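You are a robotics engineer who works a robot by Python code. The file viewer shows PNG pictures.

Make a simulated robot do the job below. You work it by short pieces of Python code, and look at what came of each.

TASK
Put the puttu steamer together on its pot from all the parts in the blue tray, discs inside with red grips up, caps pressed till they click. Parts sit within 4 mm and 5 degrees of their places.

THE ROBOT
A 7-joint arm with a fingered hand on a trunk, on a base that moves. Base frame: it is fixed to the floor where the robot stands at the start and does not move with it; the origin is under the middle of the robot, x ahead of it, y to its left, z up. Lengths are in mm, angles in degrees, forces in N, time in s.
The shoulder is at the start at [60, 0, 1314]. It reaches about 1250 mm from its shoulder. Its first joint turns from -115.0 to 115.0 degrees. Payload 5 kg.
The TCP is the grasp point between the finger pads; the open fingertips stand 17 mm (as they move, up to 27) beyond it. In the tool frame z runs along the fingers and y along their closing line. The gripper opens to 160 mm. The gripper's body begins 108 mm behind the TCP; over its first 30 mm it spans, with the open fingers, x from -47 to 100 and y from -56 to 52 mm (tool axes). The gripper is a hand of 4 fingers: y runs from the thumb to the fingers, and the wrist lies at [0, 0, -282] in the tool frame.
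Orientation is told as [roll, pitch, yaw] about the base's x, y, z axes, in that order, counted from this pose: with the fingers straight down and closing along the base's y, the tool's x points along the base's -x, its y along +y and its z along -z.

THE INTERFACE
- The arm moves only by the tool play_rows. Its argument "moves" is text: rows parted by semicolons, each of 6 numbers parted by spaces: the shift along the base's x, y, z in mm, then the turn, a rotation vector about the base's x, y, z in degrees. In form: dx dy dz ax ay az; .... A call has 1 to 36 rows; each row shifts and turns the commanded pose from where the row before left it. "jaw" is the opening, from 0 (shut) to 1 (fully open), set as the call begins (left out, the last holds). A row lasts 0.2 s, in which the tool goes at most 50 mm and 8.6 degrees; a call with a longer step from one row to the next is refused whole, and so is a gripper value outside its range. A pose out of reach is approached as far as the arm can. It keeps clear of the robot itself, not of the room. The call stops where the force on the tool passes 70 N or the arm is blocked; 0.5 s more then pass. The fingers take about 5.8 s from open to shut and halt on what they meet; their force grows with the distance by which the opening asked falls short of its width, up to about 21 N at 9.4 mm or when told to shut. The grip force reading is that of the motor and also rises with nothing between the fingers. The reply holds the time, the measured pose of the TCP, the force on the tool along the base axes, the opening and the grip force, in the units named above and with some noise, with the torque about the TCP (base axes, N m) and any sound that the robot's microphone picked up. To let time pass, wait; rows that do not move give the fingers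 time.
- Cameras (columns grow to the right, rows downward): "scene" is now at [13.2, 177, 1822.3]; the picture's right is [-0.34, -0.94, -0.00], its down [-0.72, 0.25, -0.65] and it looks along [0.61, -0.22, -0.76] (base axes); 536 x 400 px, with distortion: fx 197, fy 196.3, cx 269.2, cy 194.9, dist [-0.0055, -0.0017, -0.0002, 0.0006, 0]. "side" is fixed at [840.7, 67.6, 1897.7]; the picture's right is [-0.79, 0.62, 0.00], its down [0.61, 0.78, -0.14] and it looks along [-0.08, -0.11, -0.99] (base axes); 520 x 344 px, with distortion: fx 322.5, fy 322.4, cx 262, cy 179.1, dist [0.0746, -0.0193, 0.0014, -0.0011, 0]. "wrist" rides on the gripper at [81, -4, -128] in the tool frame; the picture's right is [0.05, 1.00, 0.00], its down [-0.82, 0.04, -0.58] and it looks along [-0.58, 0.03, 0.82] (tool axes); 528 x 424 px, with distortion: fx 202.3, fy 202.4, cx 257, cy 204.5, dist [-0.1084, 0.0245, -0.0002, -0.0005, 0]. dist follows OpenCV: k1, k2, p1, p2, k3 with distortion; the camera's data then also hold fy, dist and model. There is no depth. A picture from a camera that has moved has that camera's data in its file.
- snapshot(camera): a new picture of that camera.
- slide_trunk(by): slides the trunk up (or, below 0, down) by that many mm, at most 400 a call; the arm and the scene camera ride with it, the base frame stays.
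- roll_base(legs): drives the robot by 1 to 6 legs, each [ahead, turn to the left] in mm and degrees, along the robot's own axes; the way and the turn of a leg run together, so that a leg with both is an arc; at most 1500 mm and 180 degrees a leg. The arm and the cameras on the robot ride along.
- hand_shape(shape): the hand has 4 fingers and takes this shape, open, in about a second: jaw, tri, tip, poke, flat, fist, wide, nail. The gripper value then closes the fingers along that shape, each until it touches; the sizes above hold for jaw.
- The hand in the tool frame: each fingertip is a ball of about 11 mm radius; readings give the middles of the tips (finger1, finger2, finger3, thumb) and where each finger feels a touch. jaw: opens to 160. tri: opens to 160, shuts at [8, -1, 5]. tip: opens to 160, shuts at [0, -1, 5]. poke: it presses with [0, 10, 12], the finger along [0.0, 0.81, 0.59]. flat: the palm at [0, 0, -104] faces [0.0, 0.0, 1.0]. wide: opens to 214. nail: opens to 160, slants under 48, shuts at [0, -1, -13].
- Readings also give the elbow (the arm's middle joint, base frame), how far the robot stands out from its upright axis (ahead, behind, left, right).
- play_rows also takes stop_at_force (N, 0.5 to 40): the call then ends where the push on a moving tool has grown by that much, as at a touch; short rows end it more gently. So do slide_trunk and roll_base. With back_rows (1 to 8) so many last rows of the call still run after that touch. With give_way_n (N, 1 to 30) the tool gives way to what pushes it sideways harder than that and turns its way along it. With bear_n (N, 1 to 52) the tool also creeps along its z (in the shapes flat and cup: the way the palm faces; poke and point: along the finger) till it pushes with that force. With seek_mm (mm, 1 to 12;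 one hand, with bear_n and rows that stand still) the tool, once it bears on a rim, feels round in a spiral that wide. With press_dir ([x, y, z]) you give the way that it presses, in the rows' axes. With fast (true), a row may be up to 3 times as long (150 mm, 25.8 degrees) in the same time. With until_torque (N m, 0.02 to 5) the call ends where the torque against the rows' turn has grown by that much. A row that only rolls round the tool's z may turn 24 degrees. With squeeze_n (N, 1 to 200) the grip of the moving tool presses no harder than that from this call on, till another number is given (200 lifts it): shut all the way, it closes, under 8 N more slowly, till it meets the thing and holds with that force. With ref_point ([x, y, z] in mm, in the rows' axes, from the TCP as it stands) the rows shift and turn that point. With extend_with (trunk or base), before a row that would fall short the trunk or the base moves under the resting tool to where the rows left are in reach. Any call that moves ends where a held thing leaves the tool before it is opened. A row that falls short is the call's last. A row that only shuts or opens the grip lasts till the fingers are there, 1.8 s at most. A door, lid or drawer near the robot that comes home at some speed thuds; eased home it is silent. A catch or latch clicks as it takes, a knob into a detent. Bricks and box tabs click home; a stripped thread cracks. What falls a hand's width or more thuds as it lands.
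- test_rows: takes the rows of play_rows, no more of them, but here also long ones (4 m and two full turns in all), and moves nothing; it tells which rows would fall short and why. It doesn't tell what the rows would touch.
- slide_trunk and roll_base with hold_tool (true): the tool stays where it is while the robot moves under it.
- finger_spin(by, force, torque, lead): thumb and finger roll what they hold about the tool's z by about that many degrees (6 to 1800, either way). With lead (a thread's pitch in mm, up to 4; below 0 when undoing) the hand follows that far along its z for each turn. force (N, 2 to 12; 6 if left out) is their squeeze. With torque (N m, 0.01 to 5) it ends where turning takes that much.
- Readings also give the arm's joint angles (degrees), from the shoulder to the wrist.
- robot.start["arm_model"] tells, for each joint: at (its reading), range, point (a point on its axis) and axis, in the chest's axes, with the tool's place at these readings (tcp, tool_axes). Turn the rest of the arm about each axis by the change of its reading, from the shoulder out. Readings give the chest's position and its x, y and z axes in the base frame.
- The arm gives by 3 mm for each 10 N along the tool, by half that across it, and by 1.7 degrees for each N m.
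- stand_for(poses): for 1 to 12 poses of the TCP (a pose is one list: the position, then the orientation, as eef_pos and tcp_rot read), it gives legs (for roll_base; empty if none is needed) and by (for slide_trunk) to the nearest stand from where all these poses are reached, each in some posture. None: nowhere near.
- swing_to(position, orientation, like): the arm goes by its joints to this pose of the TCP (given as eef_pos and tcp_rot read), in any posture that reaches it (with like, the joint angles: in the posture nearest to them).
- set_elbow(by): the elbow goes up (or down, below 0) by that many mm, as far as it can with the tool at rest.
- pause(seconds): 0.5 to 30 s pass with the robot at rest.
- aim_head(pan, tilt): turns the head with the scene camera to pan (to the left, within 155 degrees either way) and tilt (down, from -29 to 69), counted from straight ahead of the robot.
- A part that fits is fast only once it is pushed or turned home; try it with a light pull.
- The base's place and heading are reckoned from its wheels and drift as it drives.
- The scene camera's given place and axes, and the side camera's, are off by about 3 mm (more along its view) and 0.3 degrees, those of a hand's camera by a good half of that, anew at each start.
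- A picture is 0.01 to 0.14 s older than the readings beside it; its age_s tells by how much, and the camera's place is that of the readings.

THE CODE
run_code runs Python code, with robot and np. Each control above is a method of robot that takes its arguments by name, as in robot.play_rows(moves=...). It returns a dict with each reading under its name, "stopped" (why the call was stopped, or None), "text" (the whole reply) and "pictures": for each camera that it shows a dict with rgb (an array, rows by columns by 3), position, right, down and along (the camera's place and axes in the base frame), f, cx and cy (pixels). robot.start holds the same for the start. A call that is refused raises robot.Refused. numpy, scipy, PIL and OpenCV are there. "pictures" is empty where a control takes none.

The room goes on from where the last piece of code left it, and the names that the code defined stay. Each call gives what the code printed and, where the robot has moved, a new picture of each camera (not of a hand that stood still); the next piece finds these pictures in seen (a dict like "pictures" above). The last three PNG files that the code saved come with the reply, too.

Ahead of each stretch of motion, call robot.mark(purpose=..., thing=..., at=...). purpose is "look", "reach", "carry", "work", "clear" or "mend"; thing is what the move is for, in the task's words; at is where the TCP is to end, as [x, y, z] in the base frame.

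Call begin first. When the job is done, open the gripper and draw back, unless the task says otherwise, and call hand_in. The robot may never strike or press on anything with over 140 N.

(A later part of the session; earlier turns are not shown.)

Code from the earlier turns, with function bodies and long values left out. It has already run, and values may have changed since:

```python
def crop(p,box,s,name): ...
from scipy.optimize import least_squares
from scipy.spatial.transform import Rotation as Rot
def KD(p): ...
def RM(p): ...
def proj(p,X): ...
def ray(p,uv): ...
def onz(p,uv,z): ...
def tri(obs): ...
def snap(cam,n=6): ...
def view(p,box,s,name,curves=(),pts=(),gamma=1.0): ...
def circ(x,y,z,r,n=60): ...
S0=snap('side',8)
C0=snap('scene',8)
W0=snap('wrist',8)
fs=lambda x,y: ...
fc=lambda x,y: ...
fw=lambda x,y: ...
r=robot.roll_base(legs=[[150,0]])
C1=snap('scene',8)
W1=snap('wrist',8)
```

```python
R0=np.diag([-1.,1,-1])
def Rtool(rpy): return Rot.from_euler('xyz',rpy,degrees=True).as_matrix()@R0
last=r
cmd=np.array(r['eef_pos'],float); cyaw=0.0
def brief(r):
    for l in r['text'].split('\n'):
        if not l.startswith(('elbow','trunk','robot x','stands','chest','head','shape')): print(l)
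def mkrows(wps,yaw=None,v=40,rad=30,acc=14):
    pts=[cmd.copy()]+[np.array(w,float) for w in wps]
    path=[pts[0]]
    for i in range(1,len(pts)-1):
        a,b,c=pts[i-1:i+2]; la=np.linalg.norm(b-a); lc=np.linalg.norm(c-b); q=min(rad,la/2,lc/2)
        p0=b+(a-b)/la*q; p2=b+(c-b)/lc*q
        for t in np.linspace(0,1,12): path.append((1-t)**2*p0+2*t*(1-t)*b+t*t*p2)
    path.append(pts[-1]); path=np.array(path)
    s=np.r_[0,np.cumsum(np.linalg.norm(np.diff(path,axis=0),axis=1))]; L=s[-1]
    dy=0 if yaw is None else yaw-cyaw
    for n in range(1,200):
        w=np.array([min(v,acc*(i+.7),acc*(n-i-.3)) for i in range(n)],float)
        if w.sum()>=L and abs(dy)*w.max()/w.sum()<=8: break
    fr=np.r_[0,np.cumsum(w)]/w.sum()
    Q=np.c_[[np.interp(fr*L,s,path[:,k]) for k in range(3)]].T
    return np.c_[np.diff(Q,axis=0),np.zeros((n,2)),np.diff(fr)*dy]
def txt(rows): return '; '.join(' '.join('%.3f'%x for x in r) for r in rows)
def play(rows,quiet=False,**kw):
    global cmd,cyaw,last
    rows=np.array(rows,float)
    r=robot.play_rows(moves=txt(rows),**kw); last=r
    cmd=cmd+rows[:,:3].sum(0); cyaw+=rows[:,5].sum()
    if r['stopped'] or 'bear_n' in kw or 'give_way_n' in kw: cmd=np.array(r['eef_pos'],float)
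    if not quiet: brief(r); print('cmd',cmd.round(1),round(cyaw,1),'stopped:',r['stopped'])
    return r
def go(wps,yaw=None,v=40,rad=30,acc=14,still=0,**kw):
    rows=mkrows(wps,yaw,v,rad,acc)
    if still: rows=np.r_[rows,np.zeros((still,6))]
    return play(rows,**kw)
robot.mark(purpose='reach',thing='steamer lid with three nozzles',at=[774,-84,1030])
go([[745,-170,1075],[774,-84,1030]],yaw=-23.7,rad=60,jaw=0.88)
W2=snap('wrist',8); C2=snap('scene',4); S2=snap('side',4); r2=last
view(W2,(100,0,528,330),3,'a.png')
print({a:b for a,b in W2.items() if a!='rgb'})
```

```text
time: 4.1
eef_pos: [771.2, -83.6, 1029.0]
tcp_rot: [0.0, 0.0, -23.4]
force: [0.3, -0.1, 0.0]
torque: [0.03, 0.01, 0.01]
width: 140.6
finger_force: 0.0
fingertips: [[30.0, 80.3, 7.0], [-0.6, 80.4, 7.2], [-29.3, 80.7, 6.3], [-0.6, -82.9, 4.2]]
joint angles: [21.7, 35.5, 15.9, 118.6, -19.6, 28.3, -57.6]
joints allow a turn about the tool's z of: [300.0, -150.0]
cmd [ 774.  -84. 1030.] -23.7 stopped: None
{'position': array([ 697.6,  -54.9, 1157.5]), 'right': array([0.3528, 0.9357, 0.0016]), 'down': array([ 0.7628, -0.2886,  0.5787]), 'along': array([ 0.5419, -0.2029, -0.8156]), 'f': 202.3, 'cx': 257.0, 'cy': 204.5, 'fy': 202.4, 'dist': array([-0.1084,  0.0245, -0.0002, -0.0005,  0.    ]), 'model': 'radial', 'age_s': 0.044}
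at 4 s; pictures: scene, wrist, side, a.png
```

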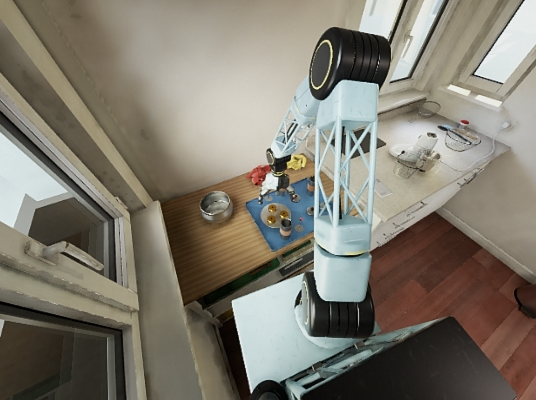

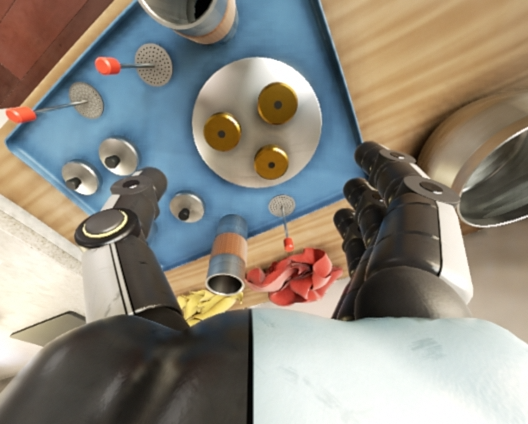

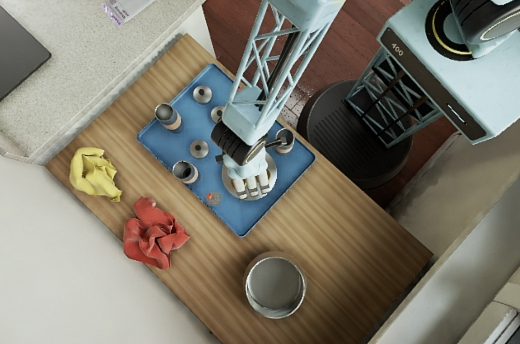

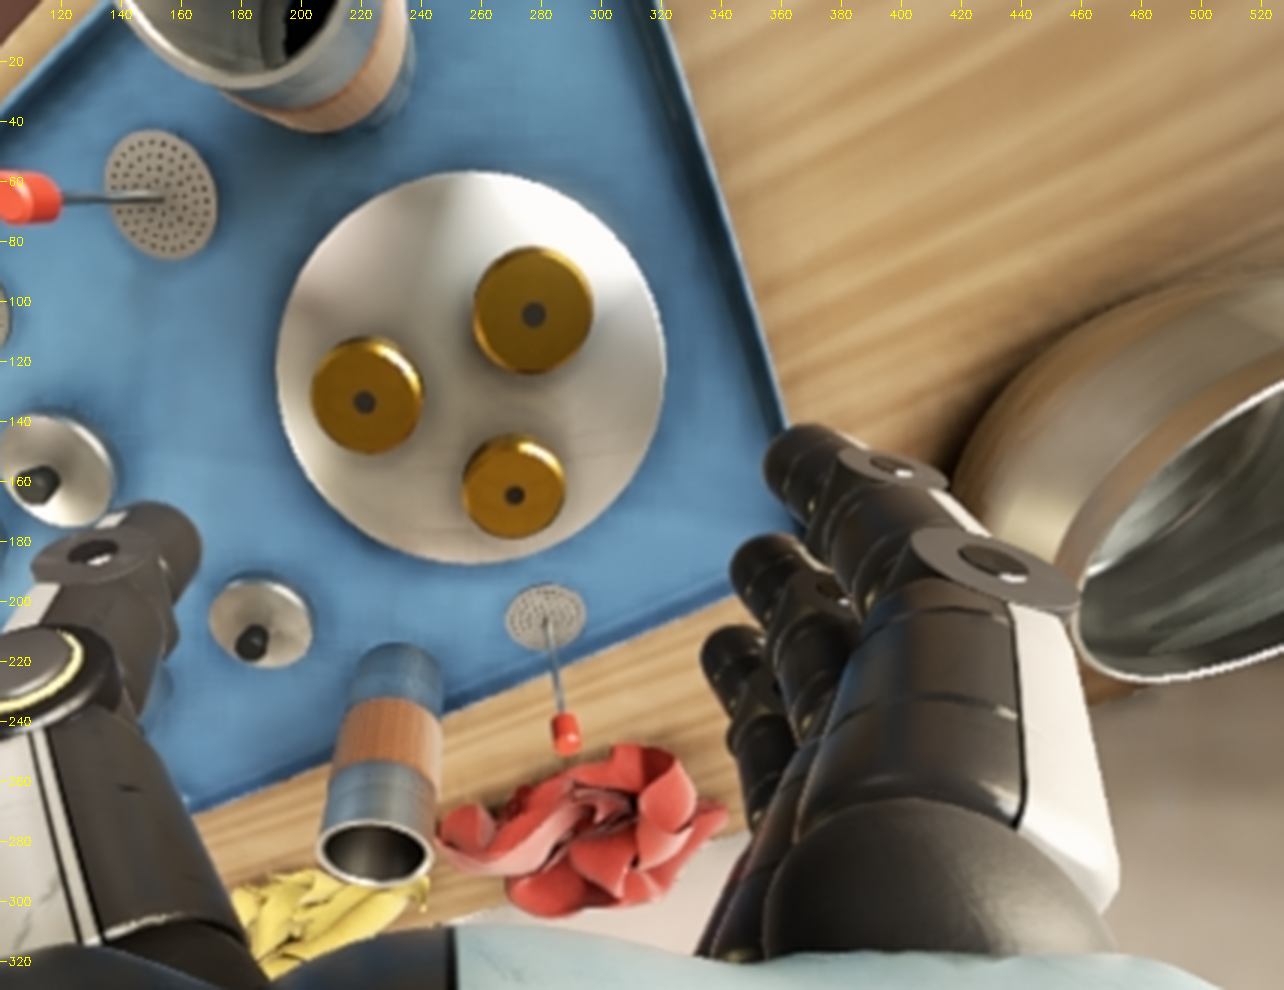

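```python
cmd=np.array(last['eef_pos'],float)
def F(x0,y0,s): return lambda x,y:np.array([x0+(x+.5)/s-.5,y0+(y+.5)/s-.5])
c1=F(185,150,7); w1=F(150,50,5); w2=F(100,0,3); sa=F(210,115,11); sb=F(145,75,8)
PICS={'S0':S0,'C0':C0,'W0':W0,'C1':snap('scene',8),'W1':W1,'W2':W2}
print(C1['position'],PICS['C1']['position'],C1['along'],PICS['C1']['along'],W1['position'])
OB={
'tubeA':{'S0':sb(153,294),'C0':fc(939,185),'W0':fw(320,868),'W1':w1(535,993),'C1':c1(901,205)},
'tubeB':{'S0':sb(297,759),'C0':fc(718,186),'W0':fw(722,950),'W2':w2(375,853),'C1':c1(690,204)},
'tubeC':{'S0':sa(826,245),'C0':fc(723,489),'C1':c1(711,511)},
'disc1':{'S0':sb(775,219),'C0':fc(964,509),'W0':fw(554,186),'W1':w1(774,272),'C1':c1(927,511)},
'disc2':{'S0':sa(571,158),'C0':fc(825,544),'W0':fw(864,215),'W1':w1(1084,314),'W2':w2(162,198),'C1':c1(799,548)},
'disc3':{'S0':sb(552,989),'C0':fc(609,337),'W2':w2(546,619),'C1':c1(586,340)},
'knob1':{'S0':sb(450,133),'W0':fw(262,425),'W1':w1(476,528)},
'knob2':{'S0':sb(595,301),'W0':fw(511,426),'W1':w1(732,532)},
'knob3':{'S0':sb(421,579),'W0':fw(586,650),'W1':w1(800,812),'W2':w2(250,647)},
'noz1':{'S0':sa(390,473),'C0':fc(716,437),'W2':w2(364.5,402),'C1':c1(692,444)},
'noz2':{'S0':sa(582,668),'C0':fc(623,472),'W2':w2(533.5,314),'C1':c1(604,480)},
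'noz3':{'S0':sa(313,735),'C0':fc(632,394),'W2':w2(514.5,495),'C1':c1(611,402)},
'pot':{'S0':fs(752,1189),'C0':fc(208,360),'C1':c1(211,370)},
}
def corr(p,c,drift=None):
    q=dict(p); R=RM(p); pos=p['position']+c[:3]@R
    R=Rot.from_rotvec(np.radians(c[3:6])).as_matrix()@R
    if drift is not None:
        D=Rot.from_euler('z',drift[2],degrees=True).as_matrix(); pos=D@pos+[drift[0],drift[1],0]; R=R@D.T
    q['position']=pos; q['right'],q['down'],q['along']=R; return q
def cams(x):
    out={}
    for k,p in PICS.items():
        c={'S':x[0:6],'C':x[6:12],'W':x[12:18]}[k[0]]
        q=corr(p,c,x[18:21] if k in('S0','C0','W0') else None); q['cx']=p['cx']+x[21]; q['cy']=p['cy']+x[21]; out[k]=q
    return out
sig=np.r_[3,3,5,.3,.3,.3, 3,3,5,.3,.3,.3, 1.6,1.6,2.5,.17,.17,.17, 2,2,.2,.5]
def BA():
    names=list(OB); X0=np.concatenate([tri([(PICS[k],uv) for k,uv in OB[n].items()])[0] for n in names])
    def res(x):
        cs=cams(x); o=[x[:22]/sig]
        for i,n in enumerate(names):
            for k,uv in OB[n].items(): o.append((proj(cs[k],x[22+3*i:25+3*i])[0]-uv)/(.2 if k[0]!='W' else .3))
        return np.concatenate(o)
    s=least_squares(res,np.r_[np.zeros(22),X0],loss='soft_l1')
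    sd=np.sqrt(np.diag(np.linalg.inv(s.jac.T@s.jac)))
    print(s.x[:22].round(2),'\n',sd[:22].round(2),np.sqrt(np.mean(s.fun**2)))
    for i,n in enumerate(names): print(n,s.x[22+3*i:25+3*i].round(1),sd[22+3*i:25+3*i].round(1))
    return s.x[:22],{n:s.x[22+3*i:25+3*i] for i,n in enumerate(names)}
XC,PT=BA(); CS=cams(XC)
view(W2,(185,50,330,195),9,'a.png')
view(W2,(130,0,250,60),9,'b.png',gamma=.6)
view(W1,(390,80,520,165),9,'c.png',gamma=.7)
```

```text
[ 164.4  177.6 1822.3] [ 166.1  177.5 1822.3] [ 0.6143 -0.2178 -0.7584] [ 0.6131 -0.2175 -0.7595] [ 592.8 -373.9 1238.3]
[ 0.78  1.98 -0.81 -0.22 -0.09  0.07  2.74 -1.25 -5.22  0.02 -0.01 -0.31
 -0.07 -0.01  1.92  0.06  0.13 -0.03  1.57 -1.07  0.1  -0.67] 
 [2.66 3.   3.25 0.18 0.17 0.16 3.51 2.95 4.27 0.19 0.19 0.2  1.34 1.52
 2.46 0.14 0.13 0.12 0.67 1.3  0.1  0.44] 0.6281190717933463
tubeA [ 863.9 -358.9  990.9] [1.5 1.2 2.4]
tubeB [ 924.5 -189.5  990.5] [1.4 1.2 2.5]
tubeC [633.9 -84.1 987.6] [1.8 1.6 2.7]
disc1 [ 644.  -288.4  862.3] [1.8 1.5 2.5]
disc2 [ 648.3 -174.2  863.1] [1.8 1.6 2.3]
disc3 [911.1 -87.8 866.5] [1.7 1.4 3. ]
knob1 [ 731.8 -387.2  892.8] [1.7 1.4 2.6]
knob2 [ 728.3 -295.3  892.1] [1.7 1.4 2.5]
knob3 [ 851.9 -245.6  893.3] [1.5 1.4 2.5]
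noz1 [ 753.2 -124.9  892.4] [1.7 1.5 3.1]
noz2 [745.  -45.6 892.6] [1.7 1.5 3.1]
noz3 [817.4 -78.  893.5] [1.7 1.4 3. ]
pot [919.9 233.2 945.7] [2.  1.8 3.7]
at 4 s; pictures: a.png, b.png, c.png
```

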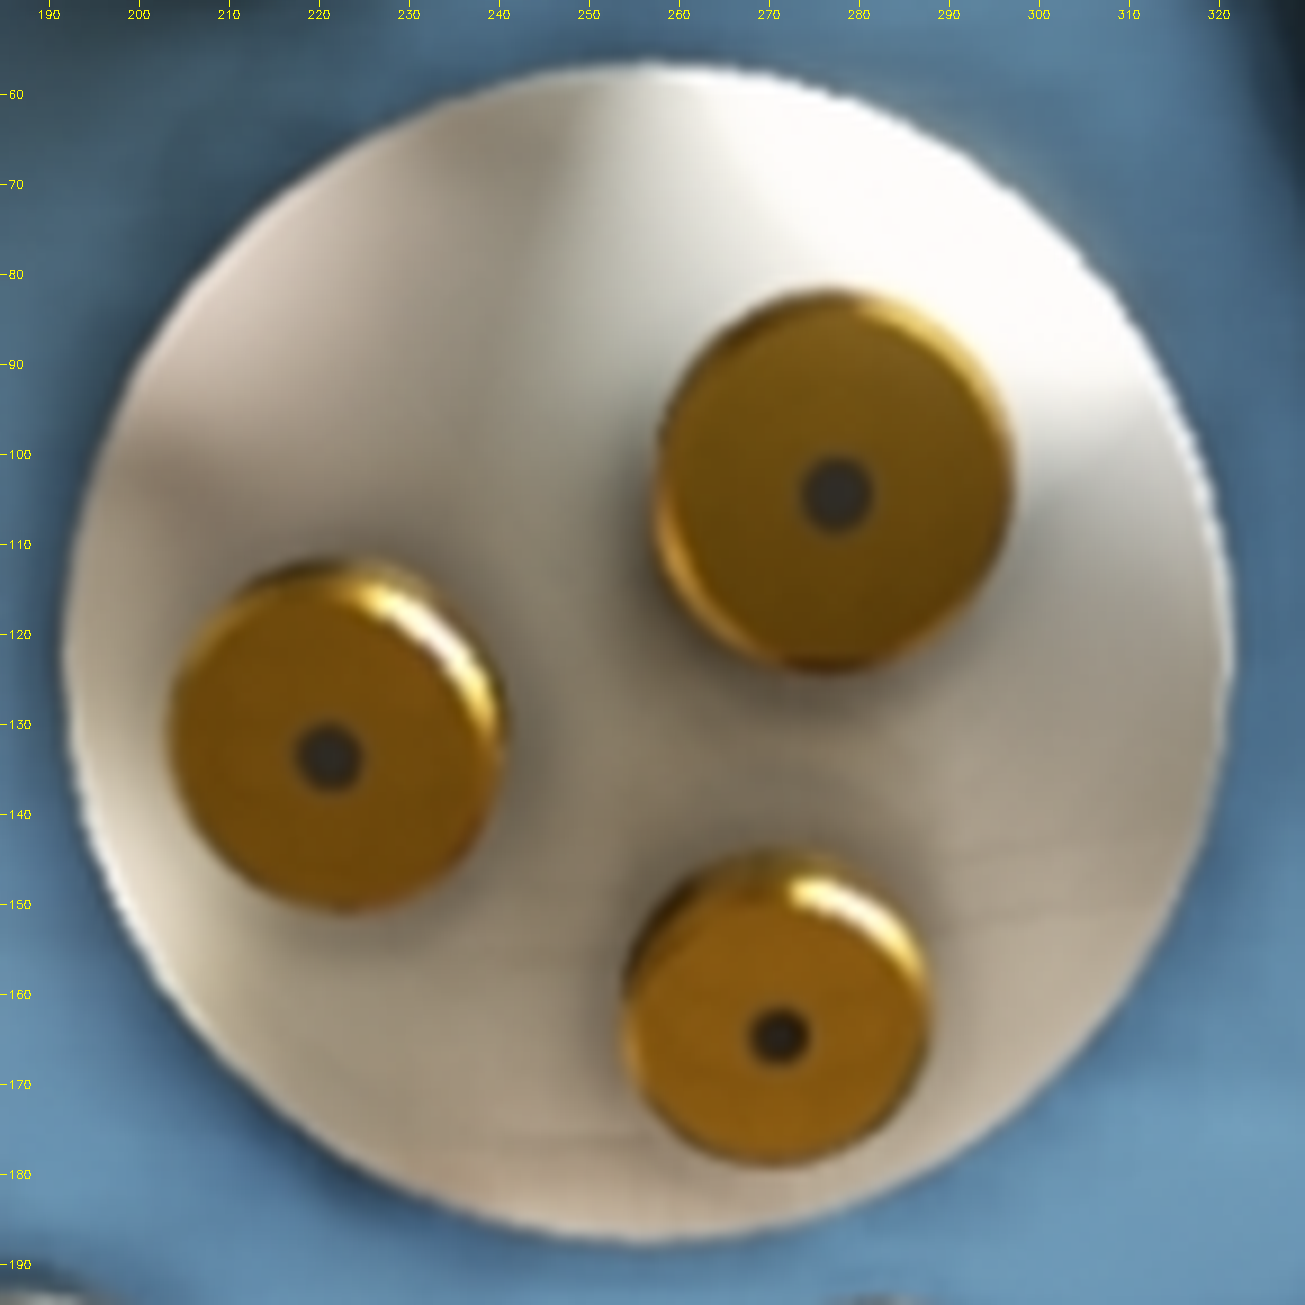

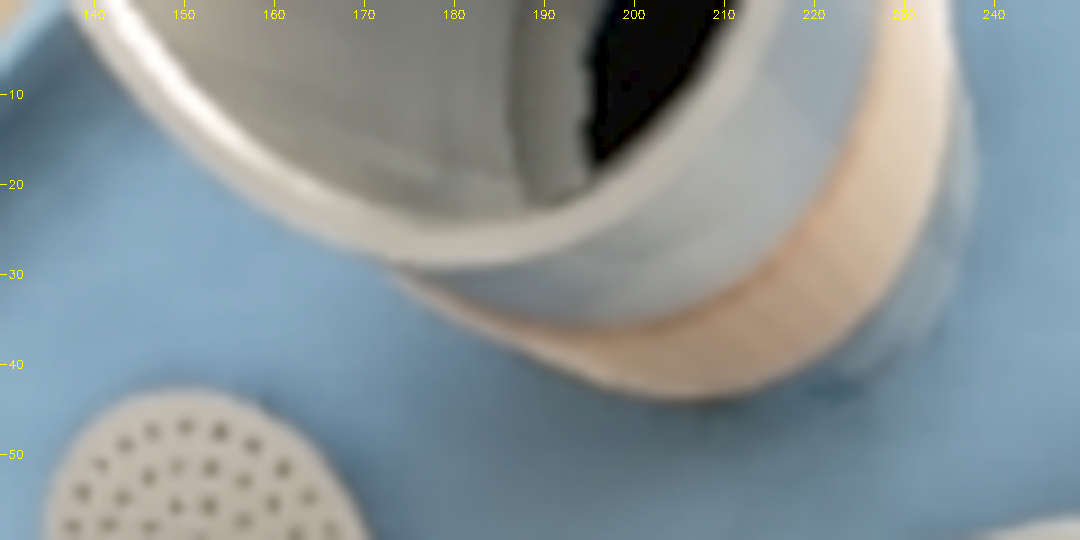

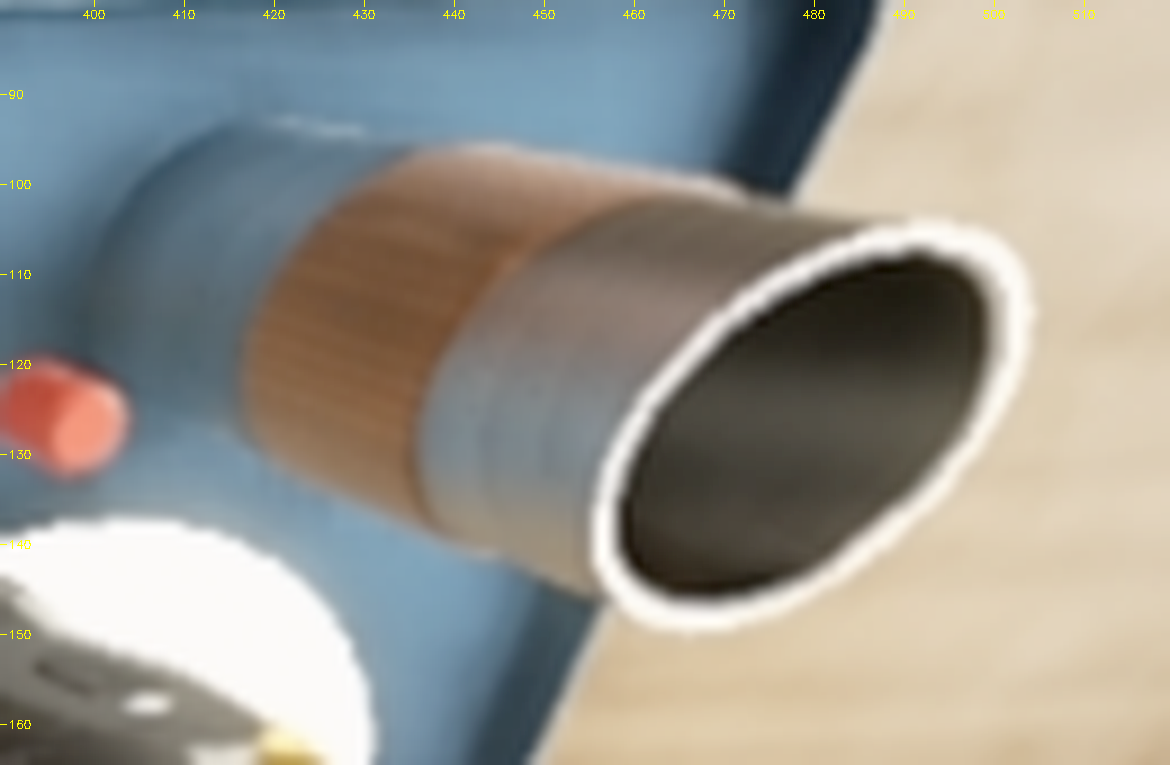

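```python
from scipy.ndimage import map_coordinates, gaussian_filter
def edges(p,c,rng=2.5,n=90,arc=None,pol=0,chan=None,thr=4):
    t=np.linspace(0,2*np.pi,n,endpoint=False) if arc is None else np.radians(np.concatenate([np.arange(a,b,360/n) for a,b in arc]))
    f=lambda t,r:proj(p,np.c_[c[0]+r*np.cos(t),c[1]+r*np.sin(t),np.full(len(t),float(c[2]))])
    u=f(t,c[3]); tg=f(t+.01,c[3])-u; nr=np.c_[tg[:,1],-tg[:,0]]; nr/=np.linalg.norm(nr,axis=1)[:,None]
    nr*=np.sign(((f(t,c[3]+.5)-u)*nr).sum(1))[:,None]
    im=p['rgb'].astype(float); 
    if chan is not None: im=(im@np.array(chan,float))[...,None]
    s=np.arange(-rng,rng+.01,.1); G=u[:,None,:]+nr[:,None,:]*s[None,:,None]
    V=np.stack([map_coordinates(gaussian_filter(im[...,k],.5),[G[...,1],G[...,0]],order=3,mode='nearest') for k in range(im.shape[2])],-1)
    g=np.gradient(V,.1,axis=1); m=np.sqrt((g**2).mean(-1)) if pol==0 else pol*g.mean(-1)
    j=m.argmax(1); H,Wd=im.shape[:2]
    ok=(j>0)&(j<len(s)-1)&(m.max(1)>thr)&(u[:,0]>1)&(u[:,1]>1)&(u[:,0]<Wd-2)&(u[:,1]<H-2)
    return G[np.arange(len(t)),j][ok]
def cres(p,E,c):
    X=np.atleast_2d(onz(p,E,c[2])); a=np.arctan2(X[:,1]-c[1],X[:,0]-c[0])
    f=lambda t:proj(p,np.c_[c[0]+c[3]*np.cos(t),c[1]+c[3]*np.sin(t),np.full(len(t),c[2])])
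    u=f(a); tg=f(a+.01)-u; tg/=np.linalg.norm(tg,axis=1)[:,None]; d=E-u
    return d[:,0]*tg[:,1]-d[:,1]*tg[:,0]
def fitc(ps,c,free=(0,1,3),rng=2.5,it=3,verbose=True,**kw):
    c=np.array(c,float); free=list(free)
    if isinstance(ps,dict): ps=[ps]
    for i in range(it):
        Es=[edges(p,c,rng if i==0 else min(rng,1.5),**kw) for p in ps]
        def res(x):
            d=c.copy(); d[free]=x; return np.concatenate([cres(p,E,d) for p,E in zip(ps,Es) if len(E)>1])
        s=least_squares(res,c[free],loss='cauchy',f_scale=.3); c[free]=s.x
    if verbose: print('  fit',c.round(1),'n',len(s.fun),'med',np.median(abs(s.fun)).round(2))
    return c
nz=np.mean([PT['noz%d'%i] for i in (1,2,3)],0); print(nz)
for z in [870,875,880]:
    fitc(CS['W2'],[nz[0],nz[1],z,87],rng=4); fitc(CS['S0'],[nz[0],nz[1],z,87])
lid=fitc([CS['W2'],CS['S0'],CS['C1']],[nz[0],nz[1],875,87],free=(0,1,2,3))
print('pot'); pot=fitc(CS['S0'],[*PT['pot'],88],pol=-1); fitc(CS['S0'],[*PT['pot'],83],pol=1)
for n,ks in [('tubeA',['W1','W0']),('tubeB',['W2','W0']),('tubeC',['W1','W2'])]:
    print(n); fitc([CS[k] for k in ks+['S0']],[*PT[n],24],free=(0,1,2,3),pol=1)
cur=[circ(*lid)]+[circ(*PT['noz%d'%i],22) for i in (1,2,3)]+[circ(*PT['noz%d'%i][:2],875,24) for i in (1,2,3)]
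view(CS['W2'],(185,50,330,195),9,'a.png',curves=cur)
x,y,z=PT['tubeC']
view(CS['W1'],(390,80,520,165),9,'c.png',gamma=.7,curves=[circ(x,y,z,24),circ(x,y,z,27),circ(x,y,860,27)])
view(CS['W2'],(400,70,528,240),6,'b.png',curves=[circ(*pot,200)])
```

```text
[771.87189713 -82.85566554 892.81893751]
  fit [773.3 -83.3 870.   90.6] n 90 med 0.1
  fit [771.7 -83.4 870.   89.3] n 90 med 0.1
  fit [772.  -82.8 875.   89. ] n 90 med 0.1
  fit [772.1 -82.6 875.   88.9] n 90 med 0.1
  fit [770.7 -82.3 880.   87.4] n 90 med 0.1
  fit [772.4 -81.8 880.   88.4] n 90 med 0.11
  fit [772.1 -82.8 874.4  89.1] n 260 med 0.1
pot
  fit [918.8 231.8 945.7  83.5] n 86 med 0.13
  fit [918.9 231.9 945.7  79.1] n 79 med 0.1
tubeA
  fit [ 865.1 -359.1  990.2   24. ] n 270 med 0.2
tubeB
  fit [ 924.  -189.5  991.2   24. ] n 270 med 0.29
tubeC
  fit [633.9 -82.8 989.6  24.7] n 208 med 0.2
at 4 s; pictures: a.png, c.png, b.png
```

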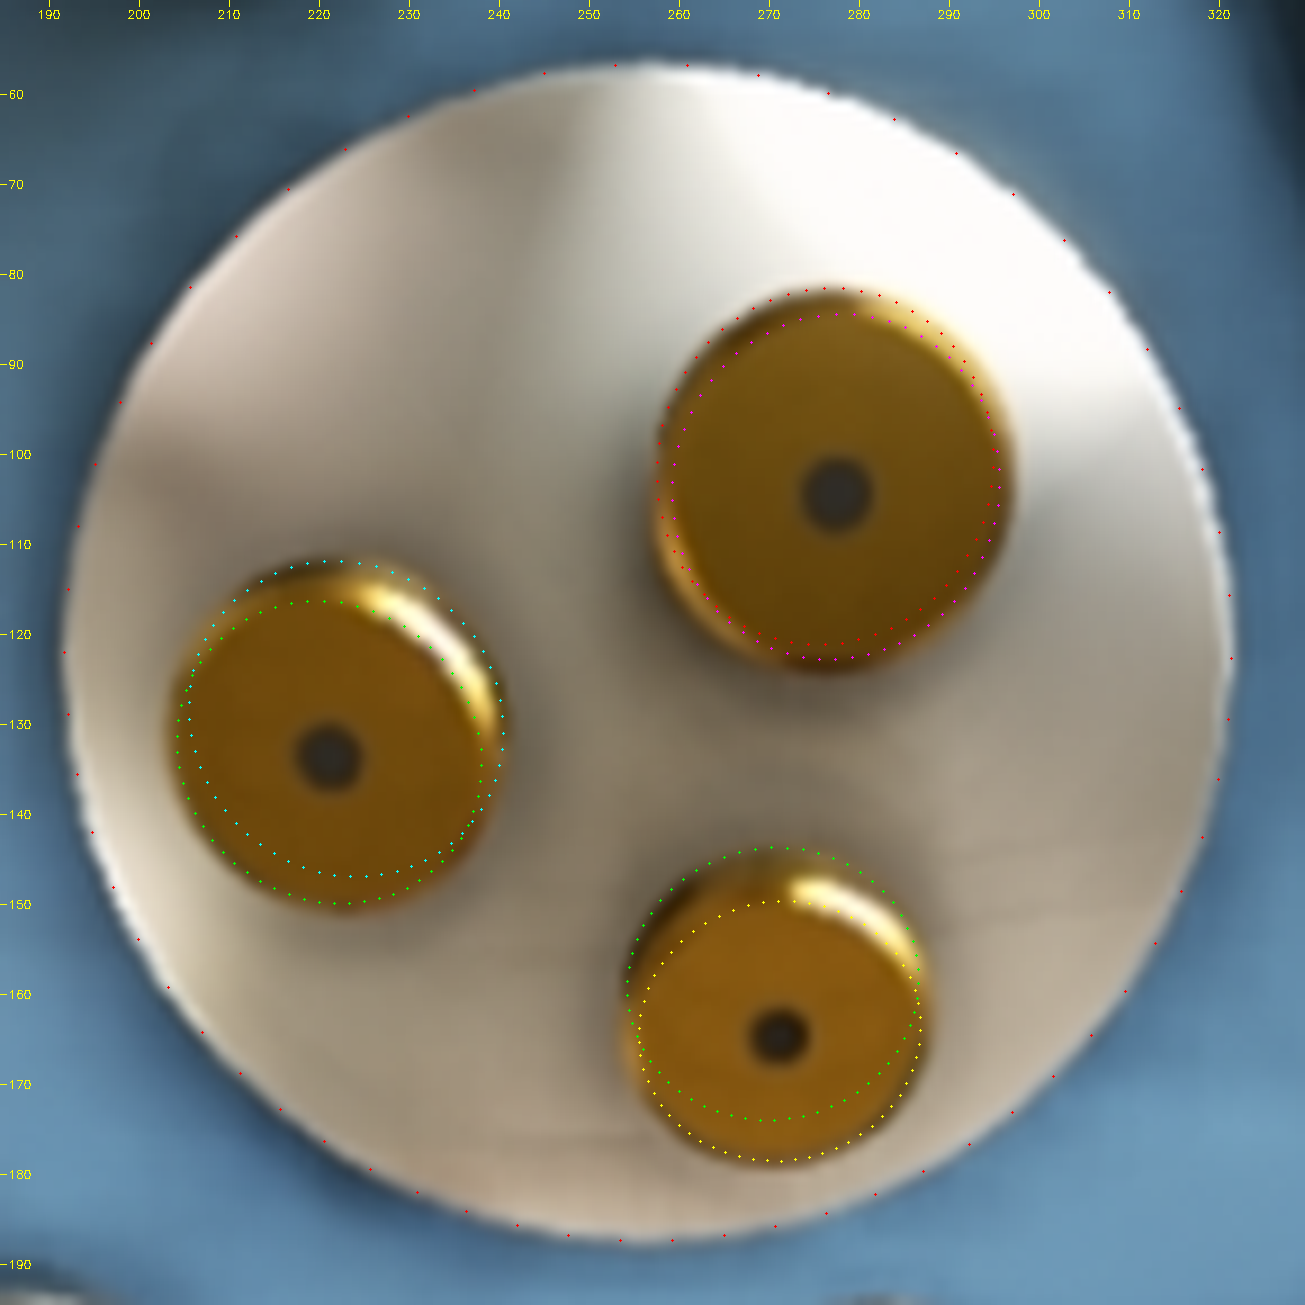

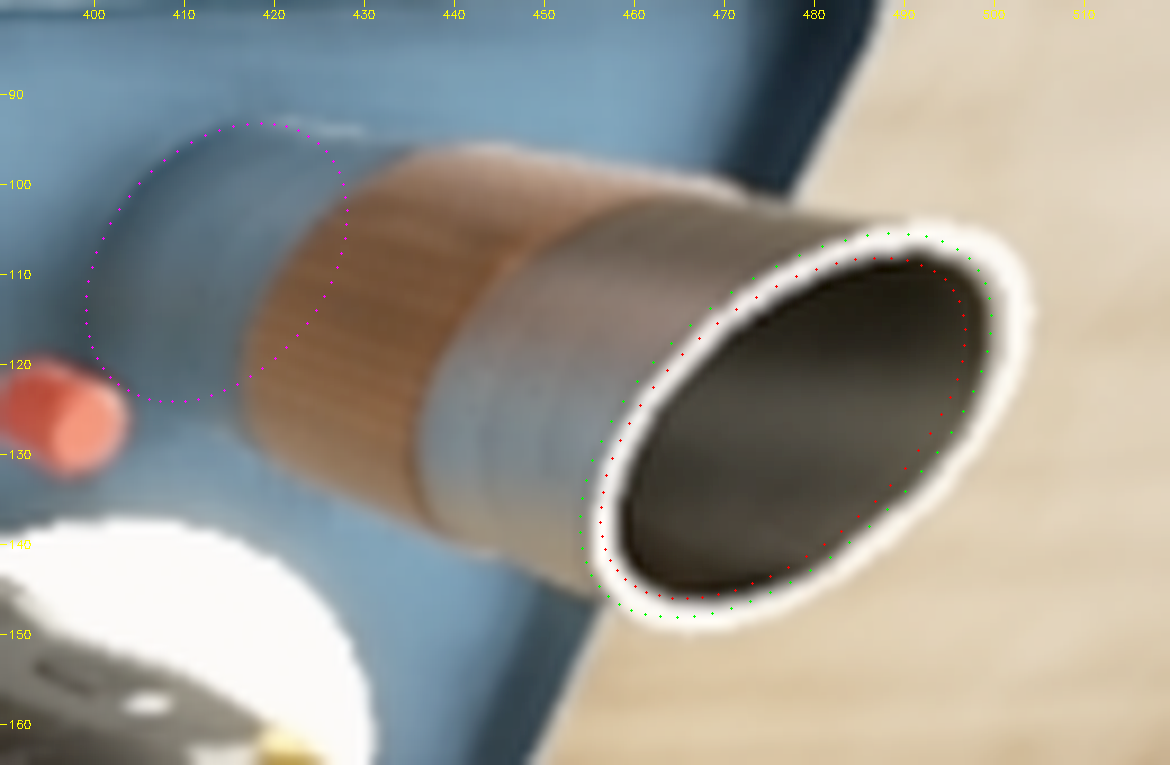

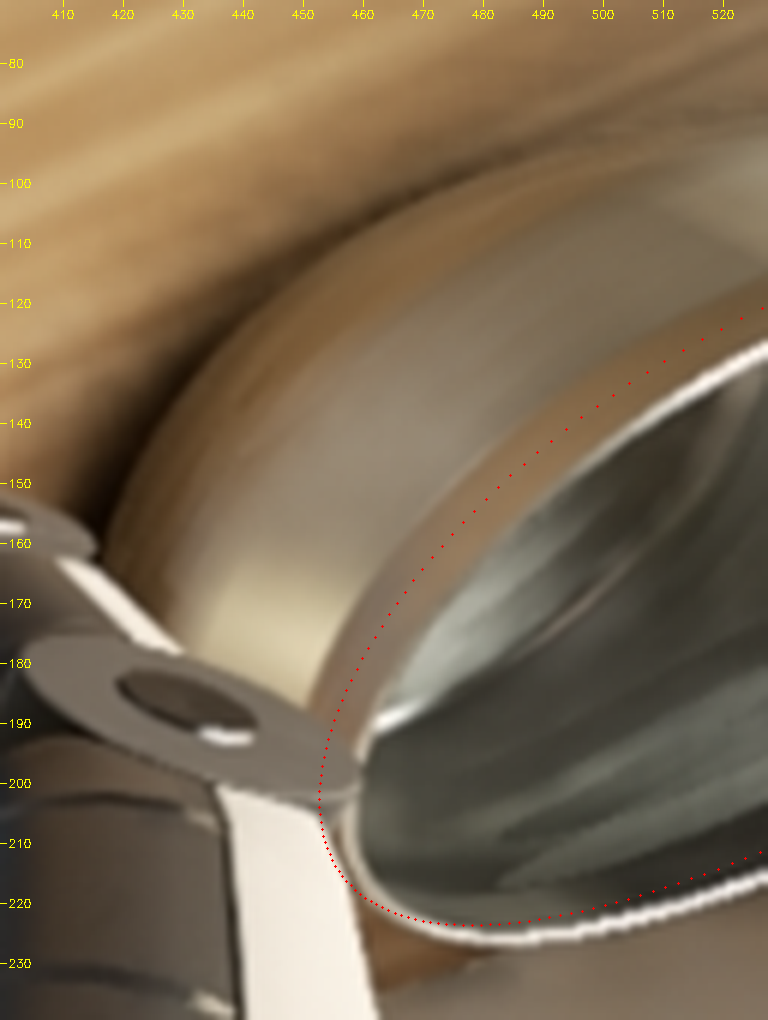

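```python
pot=fitc([CS['S0']],[918,230,954,82.5],pol=-1)
E1=edges(CS['S0'],pot,1.5,pol=-1); E2=edges(CS['W2'],pot,4,n=240,arc=[(170,225),(275,350)],pol=-1)
s=least_squares(lambda c:np.r_[cres(CS['S0'],E1,c),cres(CS['W2'],E2,c)],pot,loss='cauchy',f_scale=.3); pot=s.x; print('pot',pot.round(1),np.median(abs(s.fun)),len(E2))
crot=Rot.from_euler('xyz',[0,0,-23.6],degrees=True)
def mkrows(wps,rpy=None,v=40,rad=30,acc=14,turn=(0,1)):
    pts=[cmd.copy()]+[np.array(w,float) for w in wps]
    path=[pts[0]]
    for i in range(1,len(pts)-1):
        a,b,c=pts[i-1:i+2]; la=np.linalg.norm(b-a); lc=np.linalg.norm(c-b); q=min(rad,la/2,lc/2)
        p0=b+(a-b)/la*q; p2=b+(c-b)/lc*q
        for t in np.linspace(0,1,12): path.append((1-t)**2*p0+2*t*(1-t)*b+t*t*p2)
    path.append(pts[-1]); path=np.array(path)
    s=np.r_[0,np.cumsum(np.linalg.norm(np.diff(path,axis=0),axis=1))]; L=s[-1]
    rv=np.zeros(3) if rpy is None else (Rot.from_euler('xyz',rpy,degrees=True)*crot.inv()).as_rotvec(degrees=True)
    for n in range(1,200):
        w=np.array([min(v,acc*(i+.7),acc*(n-i-.3)) for i in range(n)],float)
        fr=np.r_[0,np.cumsum(w)]/w.sum(); ft=np.diff(np.clip((fr-turn[0])/(turn[1]-turn[0]),0,1))
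        if w.sum()>=L and np.linalg.norm(rv)*ft.max()<=8: break
    Q=np.c_[[np.interp(fr*L,s,path[:,k]) for k in range(3)]].T
    return np.c_[np.diff(Q,axis=0),np.outer(ft,rv)]
def play(rows,quiet=False,**kw):
    global cmd,crot,last
    rows=np.array(rows,float)
    r=robot.play_rows(moves=txt(rows),**kw); last=r
    cmd=cmd+rows[:,:3].sum(0)
    for q in rows: crot=Rot.from_rotvec(q[3:],degrees=True)*crot
    if r['stopped'] or 'bear_n' in kw or 'give_way_n' in kw: cmd=np.array(r['eef_pos'],float)
    if not quiet: brief(r); print('cmd',cmd.round(1),crot.as_euler('xyz',degrees=True).round(1),'stopped:',r['stopped'],'\n')
    return r
def go(wps,rpy=None,v=40,rad=30,acc=14,still=0,turn=(0,1),**kw):
    rows=mkrows(wps,rpy,v,rad,acc,turn)
    if still: rows=np.r_[rows,np.zeros((still,6))]
    return play(rows,**kw)
def cal(p,kind):
    q=corr(p,{'S':XC[0:6],'C':XC[6:12],'W':XC[12:18]}[kind],XC[18:21] if kind=='S' else None); q['cx']=p['cx']+XC[21]; q['cy']=p['cy']+XC[21]; return q
robot.mark(purpose='reach',thing='steamer lid with three nozzles',at=[767.4,-93,892])
go([[767.4,-93,918]],rpy=[1.1,0,-24],v=30,acc=10,jaw=0.8)
W3=snap('wrist',6); w=cal(W3,'W')
view(w,(130,50,430,300),4,'a.png',curves=cur)
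```

```text
fit [918.1 230.4 954.   82.8] n 86 med 0.1
pot [918.1 230.5 953.4  82.9] 0.1300450006524072 65
time: 5.8
eef_pos: [769.1, -95.0, 918.2]
tcp_rot: [1.1, 0.0, -24.0]
force: [-0.2, -0.3, 0.2]
torque: [0.0, -0.04, -0.02]
width: 128.0
finger_force: 0.0
fingertips: [[30.2, 74.9, 7.0], [0.0, 75.1, 7.2], [-29.9, 74.8, 6.3], [0.0, -76.7, 4.5]]
joint angles: [19.3, 46.7, 10.9, 117.3, -23.1, 17.6, -55.5]
joints allow a turn about the tool's z of: [310.0, -160.0]
cmd [767.4 -93.  918. ] [  1.1   0.  -24. ] stopped: None
at 6 s; pictures: scene, wrist, side, a.png
```

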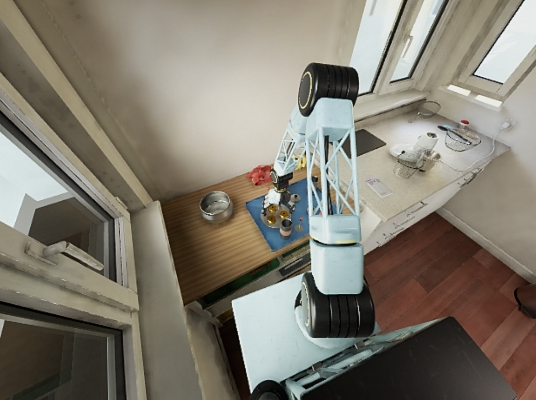

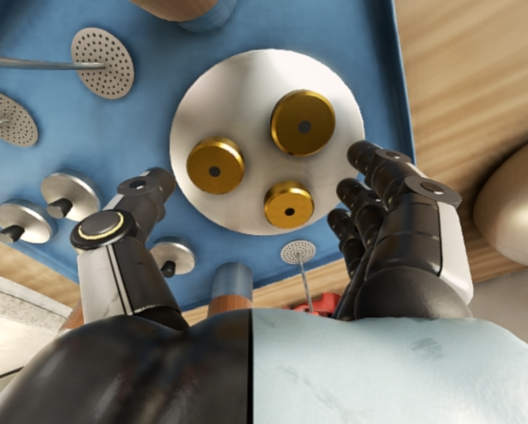

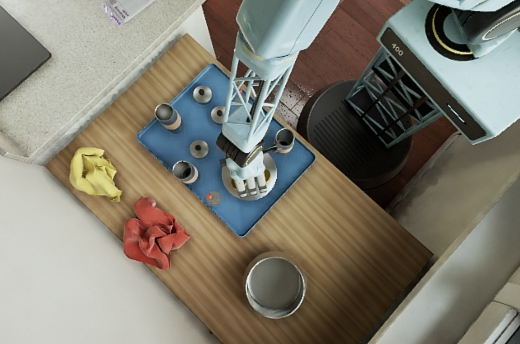

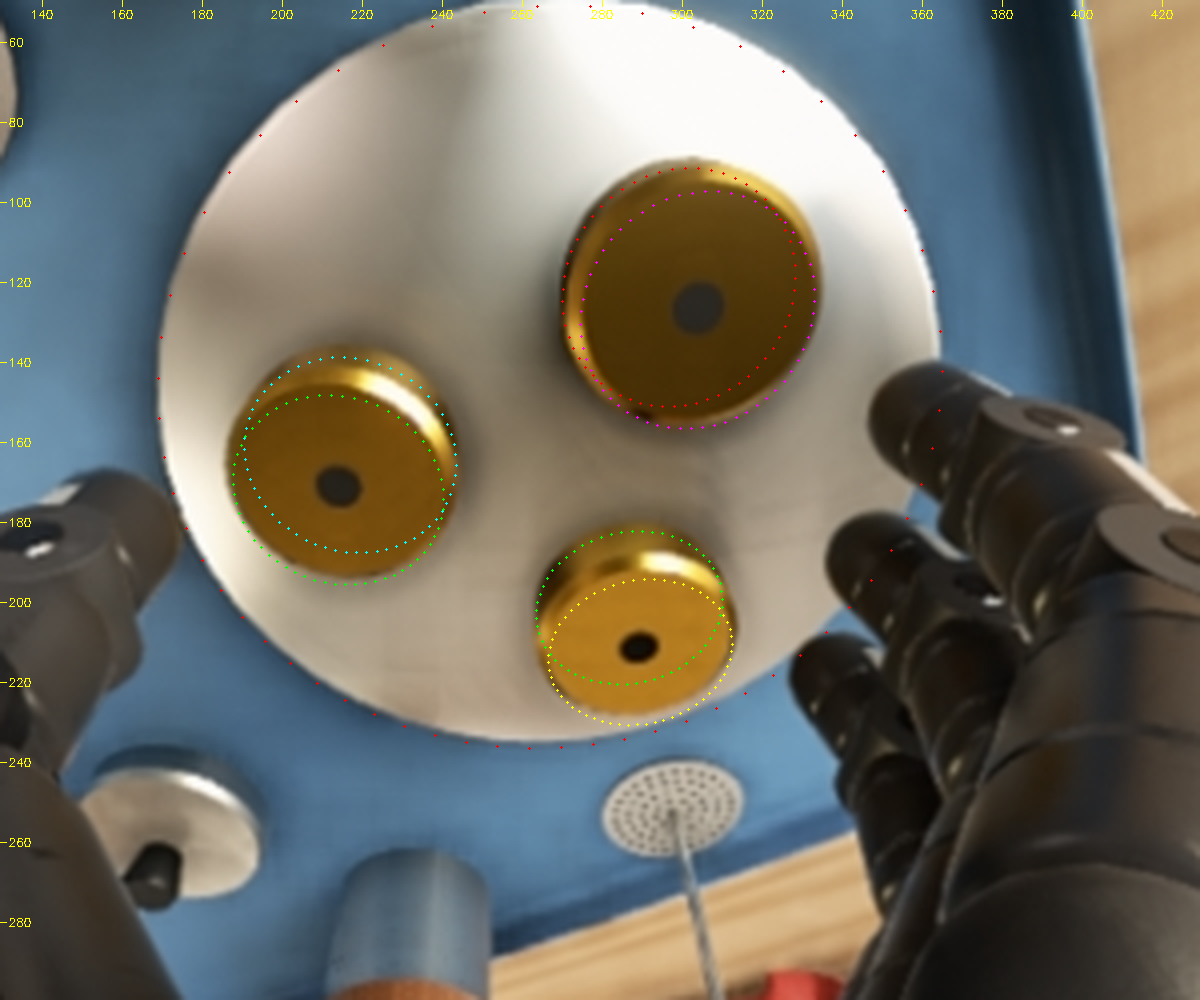

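```python
for i in range(4):
    q=robot.snapshot(camera='wrist'); print(q.keys(), q['pictures']['wrist']['position'],q['pictures']['wrist']['along'])
print(W3['position'], seen['wrist']['position'], last['pictures'].keys(), last['pictures']['wrist']['position'])
for W,rr in [(W0,robot.start),(W2,r2),(W3,last)]:
    Rt=Rtool(rr['tcp_rot']); print((Rt.T@(W['position']-rr['eef_pos'])).round(1), (RM(W)@Rt).round(4).tolist())
def fk(r):
    m=robot.start['arm_model']; X=np.array(m['tcp'],float)
    for j in range(6,-1,-1):
        p=np.array(m['point'][j]); a=np.array(m['axis'][j]); a/=np.linalg.norm(a)
        X=p+Rot.from_rotvec(a*(r['joint angles'][j]-m['at'][j]),degrees=True).apply(X-p)
    return np.array(r['chest position'])+X@np.array(r['chest axes'])
print(fk(r2),fk(last))
def blob(p,uv,rad):
    im=p['rgb'].astype(float)[...,0]; uv=np.array(uv,float)
    yy,xx=np.mgrid[:im.shape[0],:im.shape[1]]
    for i in range(4):
        d=np.hypot(xx-uv[0],yy-uv[1]); bg=np.median(im[(d>rad)&(d<rad+2)]); lo=im[d<rad].min()
        wt=np.clip(((bg-im)/(bg-lo)-.2)/.6,0,1)*(d<rad); uv=np.array([(wt*xx).sum(),(wt*yy).sum()])/wt.sum()
    return uv
for i in (1,2,3):
    n='noz%d'%i
    u3=blob(w,proj(w,PT[n])[0],10); u2=blob(CS['W2'],proj(CS['W2'],PT[n])[0],7)
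    OB[n]['W3']=u3; OB[n]['W2']=u2
    print(n,tri([(w,u3),(CS['W2'],u2)]),onz(w,u3,892.8).round(1))
fitc(w,lid,rng=4,arc=[(115,400)]);
fitc(w,lid,free=(0,1,2),rng=4,arc=[(115,400)]);
```

```text
dict_keys(['stopped', 'text', 'taken', 'pictures']) [ 692.7  -66.2 1046.1] [ 0.5442 -0.1953 -0.8159]
dict_keys(['stopped', 'text', 'taken', 'pictures']) [ 692.7  -66.2 1046.1] [ 0.5442 -0.1953 -0.8159]
dict_keys(['stopped', 'text', 'taken', 'pictures']) [ 692.7  -66.2 1046.1] [ 0.5442 -0.1953 -0.8159]
dict_keys(['stopped', 'text', 'taken', 'pictures']) [ 692.7  -66.2 1046.1] [ 0.5442 -0.1953 -0.8159]
Traceback (most recent call last):
  File "code10", line 4, in <module>
    print(W3['position'], seen['wrist']['position'], last['pictures'].keys(), last['pictures']['wrist']['position'])
                                                                              ~~~~~~~~~~~~~~~~^^^^^^^^^
KeyError: 'wrist'
at 6 s; pictures: none, as the robot has not moved
```

```python
for W,rr in [(W0,robot.start),(W2,r2),(W3,last)]:
    Rt=Rtool(rr['tcp_rot']); print((Rt.T@(W['position']-rr['eef_pos'])).round(1), (RM(W)@Rt).round(4).tolist())
def fk(r):
    m=robot.start['arm_model']; X=np.array(m['tcp'],float)
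    for j in range(6,-1,-1):
        p=np.array(m['point'][j]); a=np.array(m['axis'][j]); a/=np.linalg.norm(a)
        X=p+Rot.from_rotvec(a*(r['joint angles'][j]-m['at'][j]),degrees=True).apply(X-p)
    return np.array(r['chest position'])+X@np.array(r['chest axes'])
print(fk(r2),fk(last),r2['chest position'],last['chest position'])
def blob(p,uv,rad):
    im=p['rgb'].astype(float)[...,0]; uv=np.array(uv,float)
    yy,xx=np.mgrid[:im.shape[0],:im.shape[1]]
    for i in range(4):
        d=np.hypot(xx-uv[0],yy-uv[1]); bg=np.median(im[(d>rad)&(d<rad+2)]); lo=im[d<rad].min()
        wt=np.clip(((bg-im)/(bg-lo)-.2)/.6,0,1)*(d<rad); uv=np.array([(wt*xx).sum(),(wt*yy).sum()])/wt.sum()
    return uv
for i in (1,2,3):
    n='noz%d'%i
    u3=blob(w,proj(w,PT[n])[0],10); u2=blob(CS['W2'],proj(CS['W2'],PT[n])[0],7)
    OB[n]['W3']=u3; OB[n]['W2']=u2
    print(n,tri([(w,u3),(CS['W2'],u2)]),onz(w,u3,892.8).round(1))
fitc(w,lid,rng=4,arc=[(115,400)]);
fitc(w,lid,free=(0,1,2),rng=4,arc=[(115,400)]);
```

```text
[  80.5   -3.8 -128.5] [[0.0526, 0.9986, -0.0001], [-0.8165, 0.043, -0.5757], [-0.5749, 0.0303, 0.8177]]
[  78.9   -2.9 -128.5] [[0.0478, 0.9989, -0.0016], [-0.8147, 0.0381, -0.5787], [-0.5779, 0.029, 0.8156]]
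[  81.5   -2.3 -128. ] [[0.0474, 0.9989, 0.0001], [-0.8157, 0.0387, -0.5772], [-0.5766, 0.0273, 0.8166]]
[ 772.12312563  -82.67988464 1028.12946249] [768.98375083 -92.530301   918.26704322] [153.0, 0.9, 1313.9] [152.9, 0.9, 1313.9]
noz1 (array([ 755.4, -128. ,  880.9]), array([ 0.06,  0.01, -0.09, -0.01])) [ 750.9 -123.6  892.8]
noz2 (array([746.2, -44.4, 884.5]), array([-0.37,  0.46,  0.6 , -0.73])) [743.2 -45.2 892.8]
noz3 (array([821.2, -78.4, 885.1]), array([-0.21,  0.09,  0.3 , -0.12])) [815.  -77.6 892.8]
  fit [770.  -82.2 874.4  88.4] n 71 med 0.17
  fit [770.7 -82.4 873.   89.1] n 71 med 0.17
at 6 s; pictures: none, as the robot has not moved
```

```python
CAMT=np.array([81.,-4,-128]); A_=np.array([[0.0493,0.9988,0],[-0.8156,0.040,-0.5772],[-0.5765,0.0289,0.8166]]); U_,_,V_=np.linalg.svd(A_); CAMR=U_@V_
def campose(W):
    Rt=RM(W).T@CAMR; return W['position']-Rt@CAMT, Rot.from_matrix(Rt@R0).as_euler('xyz',degrees=True)
def setpose(W,pos,rpy):
    q=dict(W); Rt=Rtool(rpy); q['position']=np.array(pos)+Rt@CAMT; q['right'],q['down'],q['along']=CAMR@Rt.T; q['tcp']=np.array(pos,float); q['rpy']=np.array(rpy,float); return q
for W in (W0,W1,W2,W3): print(*[a.round(2) for a in campose(W)])
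PICS['W0']=setpose(W0,[521,-368.7,1108.6],[0,-.05,0.05]); PICS['W1']=setpose(W1,[673.2,-369,1108.6],[0,-.05,0])
PICS['W2']=setpose(W2,[772.6,-83.8,1029.05],[0,0,-23.5]); PICS['W3']=setpose(W3,[768.8,-93.2,918.05],[1.1,0,-23.95])
cmd=np.array([768.8,-93.2,918.05])
w3=F(130,50,4)
OB['disc3']['W3']=w3(674,812); OB['knob3']['W3']=w3(151,888)
del OB['pot']; del OB['tubeC']
sig[21]=.3
XC,PT=BA(); CS=cams(XC)
lid=fitc([CS['W2'],CS['W3']],lid,free=(0,1,2,3),rng=4,arc=[(115,400)])
w=CS['W3']
def tipcurves(w,r,rad=11):
    out=[]; Rt=Rtool(w['rpy'])
    for t in r['fingertips']:
        c=w['tcp']+Rt@np.array(t); d=c-w['position']; d/=np.linalg.norm(d); a=np.cross(d,[0,1,0]); a/=np.linalg.norm(a); b=np.cross(d,a)
        th=np.linspace(0,6.283,50); out.append(c+rad*(np.outer(np.cos(th),a)+np.outer(np.sin(th),b)))
    return out
view(w,(130,120,400,270),5,'a.png',curves=tipcurves(w,last),gamma=.6)
```

```text
[ 521.17 -368.27 1108.79] [-0.02  0.01  0.19]
[ 673.79 -369.41 1110.31] [ 0.05 -0.01  0.27]
[ 773.76  -83.43 1029.64] [  0.08  -0.1  -23.49]
[769.25 -93.44 918.2 ] [  1.08  -0.   -24.11]
[ 0.48  0.29 -3.88 -0.04 -0.37  0.03  1.6  -0.02 -3.19  0.26 -0.17 -0.51
  0.03  0.14  0.72 -0.37 -0.28 -0.29  0.87 -0.4   0.11 -0.23] 
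 [2.83 2.5  3.19 0.16 0.18 0.17 3.19 2.77 3.95 0.17 0.18 0.21 1.42 1.51
 2.1  0.13 0.12 0.13 0.69 1.3  0.1  0.34] 0.666206660874611
tubeA [ 860.8 -358.   987.7] [1.4 1.2 2.2]
tubeB [ 921.8 -188.3  987.8] [1.3 1.2 2.2]
disc1 [ 640.  -285.7  860.9] [1.6 1.6 2.3]
disc2 [ 644.5 -171.5  862.7] [1.6 1.6 2.1]
disc3 [908.3 -85.3 863.3] [1.6 1.3 2.3]
knob1 [ 727.8 -385.4  890.1] [1.5 1.4 2.4]
knob2 [ 724.5 -293.2  890.2] [1.5 1.4 2.3]
knob3 [ 849.  -243.6  889.7] [1.4 1.3 2.2]
noz1 [ 749.8 -122.6  890.7] [1.5 1.5 2.4]
noz2 [741.7 -43.1 891.8] [1.5 1.4 2.4]
noz3 [814.3 -75.7 891.3] [1.5 1.3 2.2]
  fit [768.9 -80.2 871.6  89.7] n 142 med 0.19
at 6 s; pictures: a.png
```

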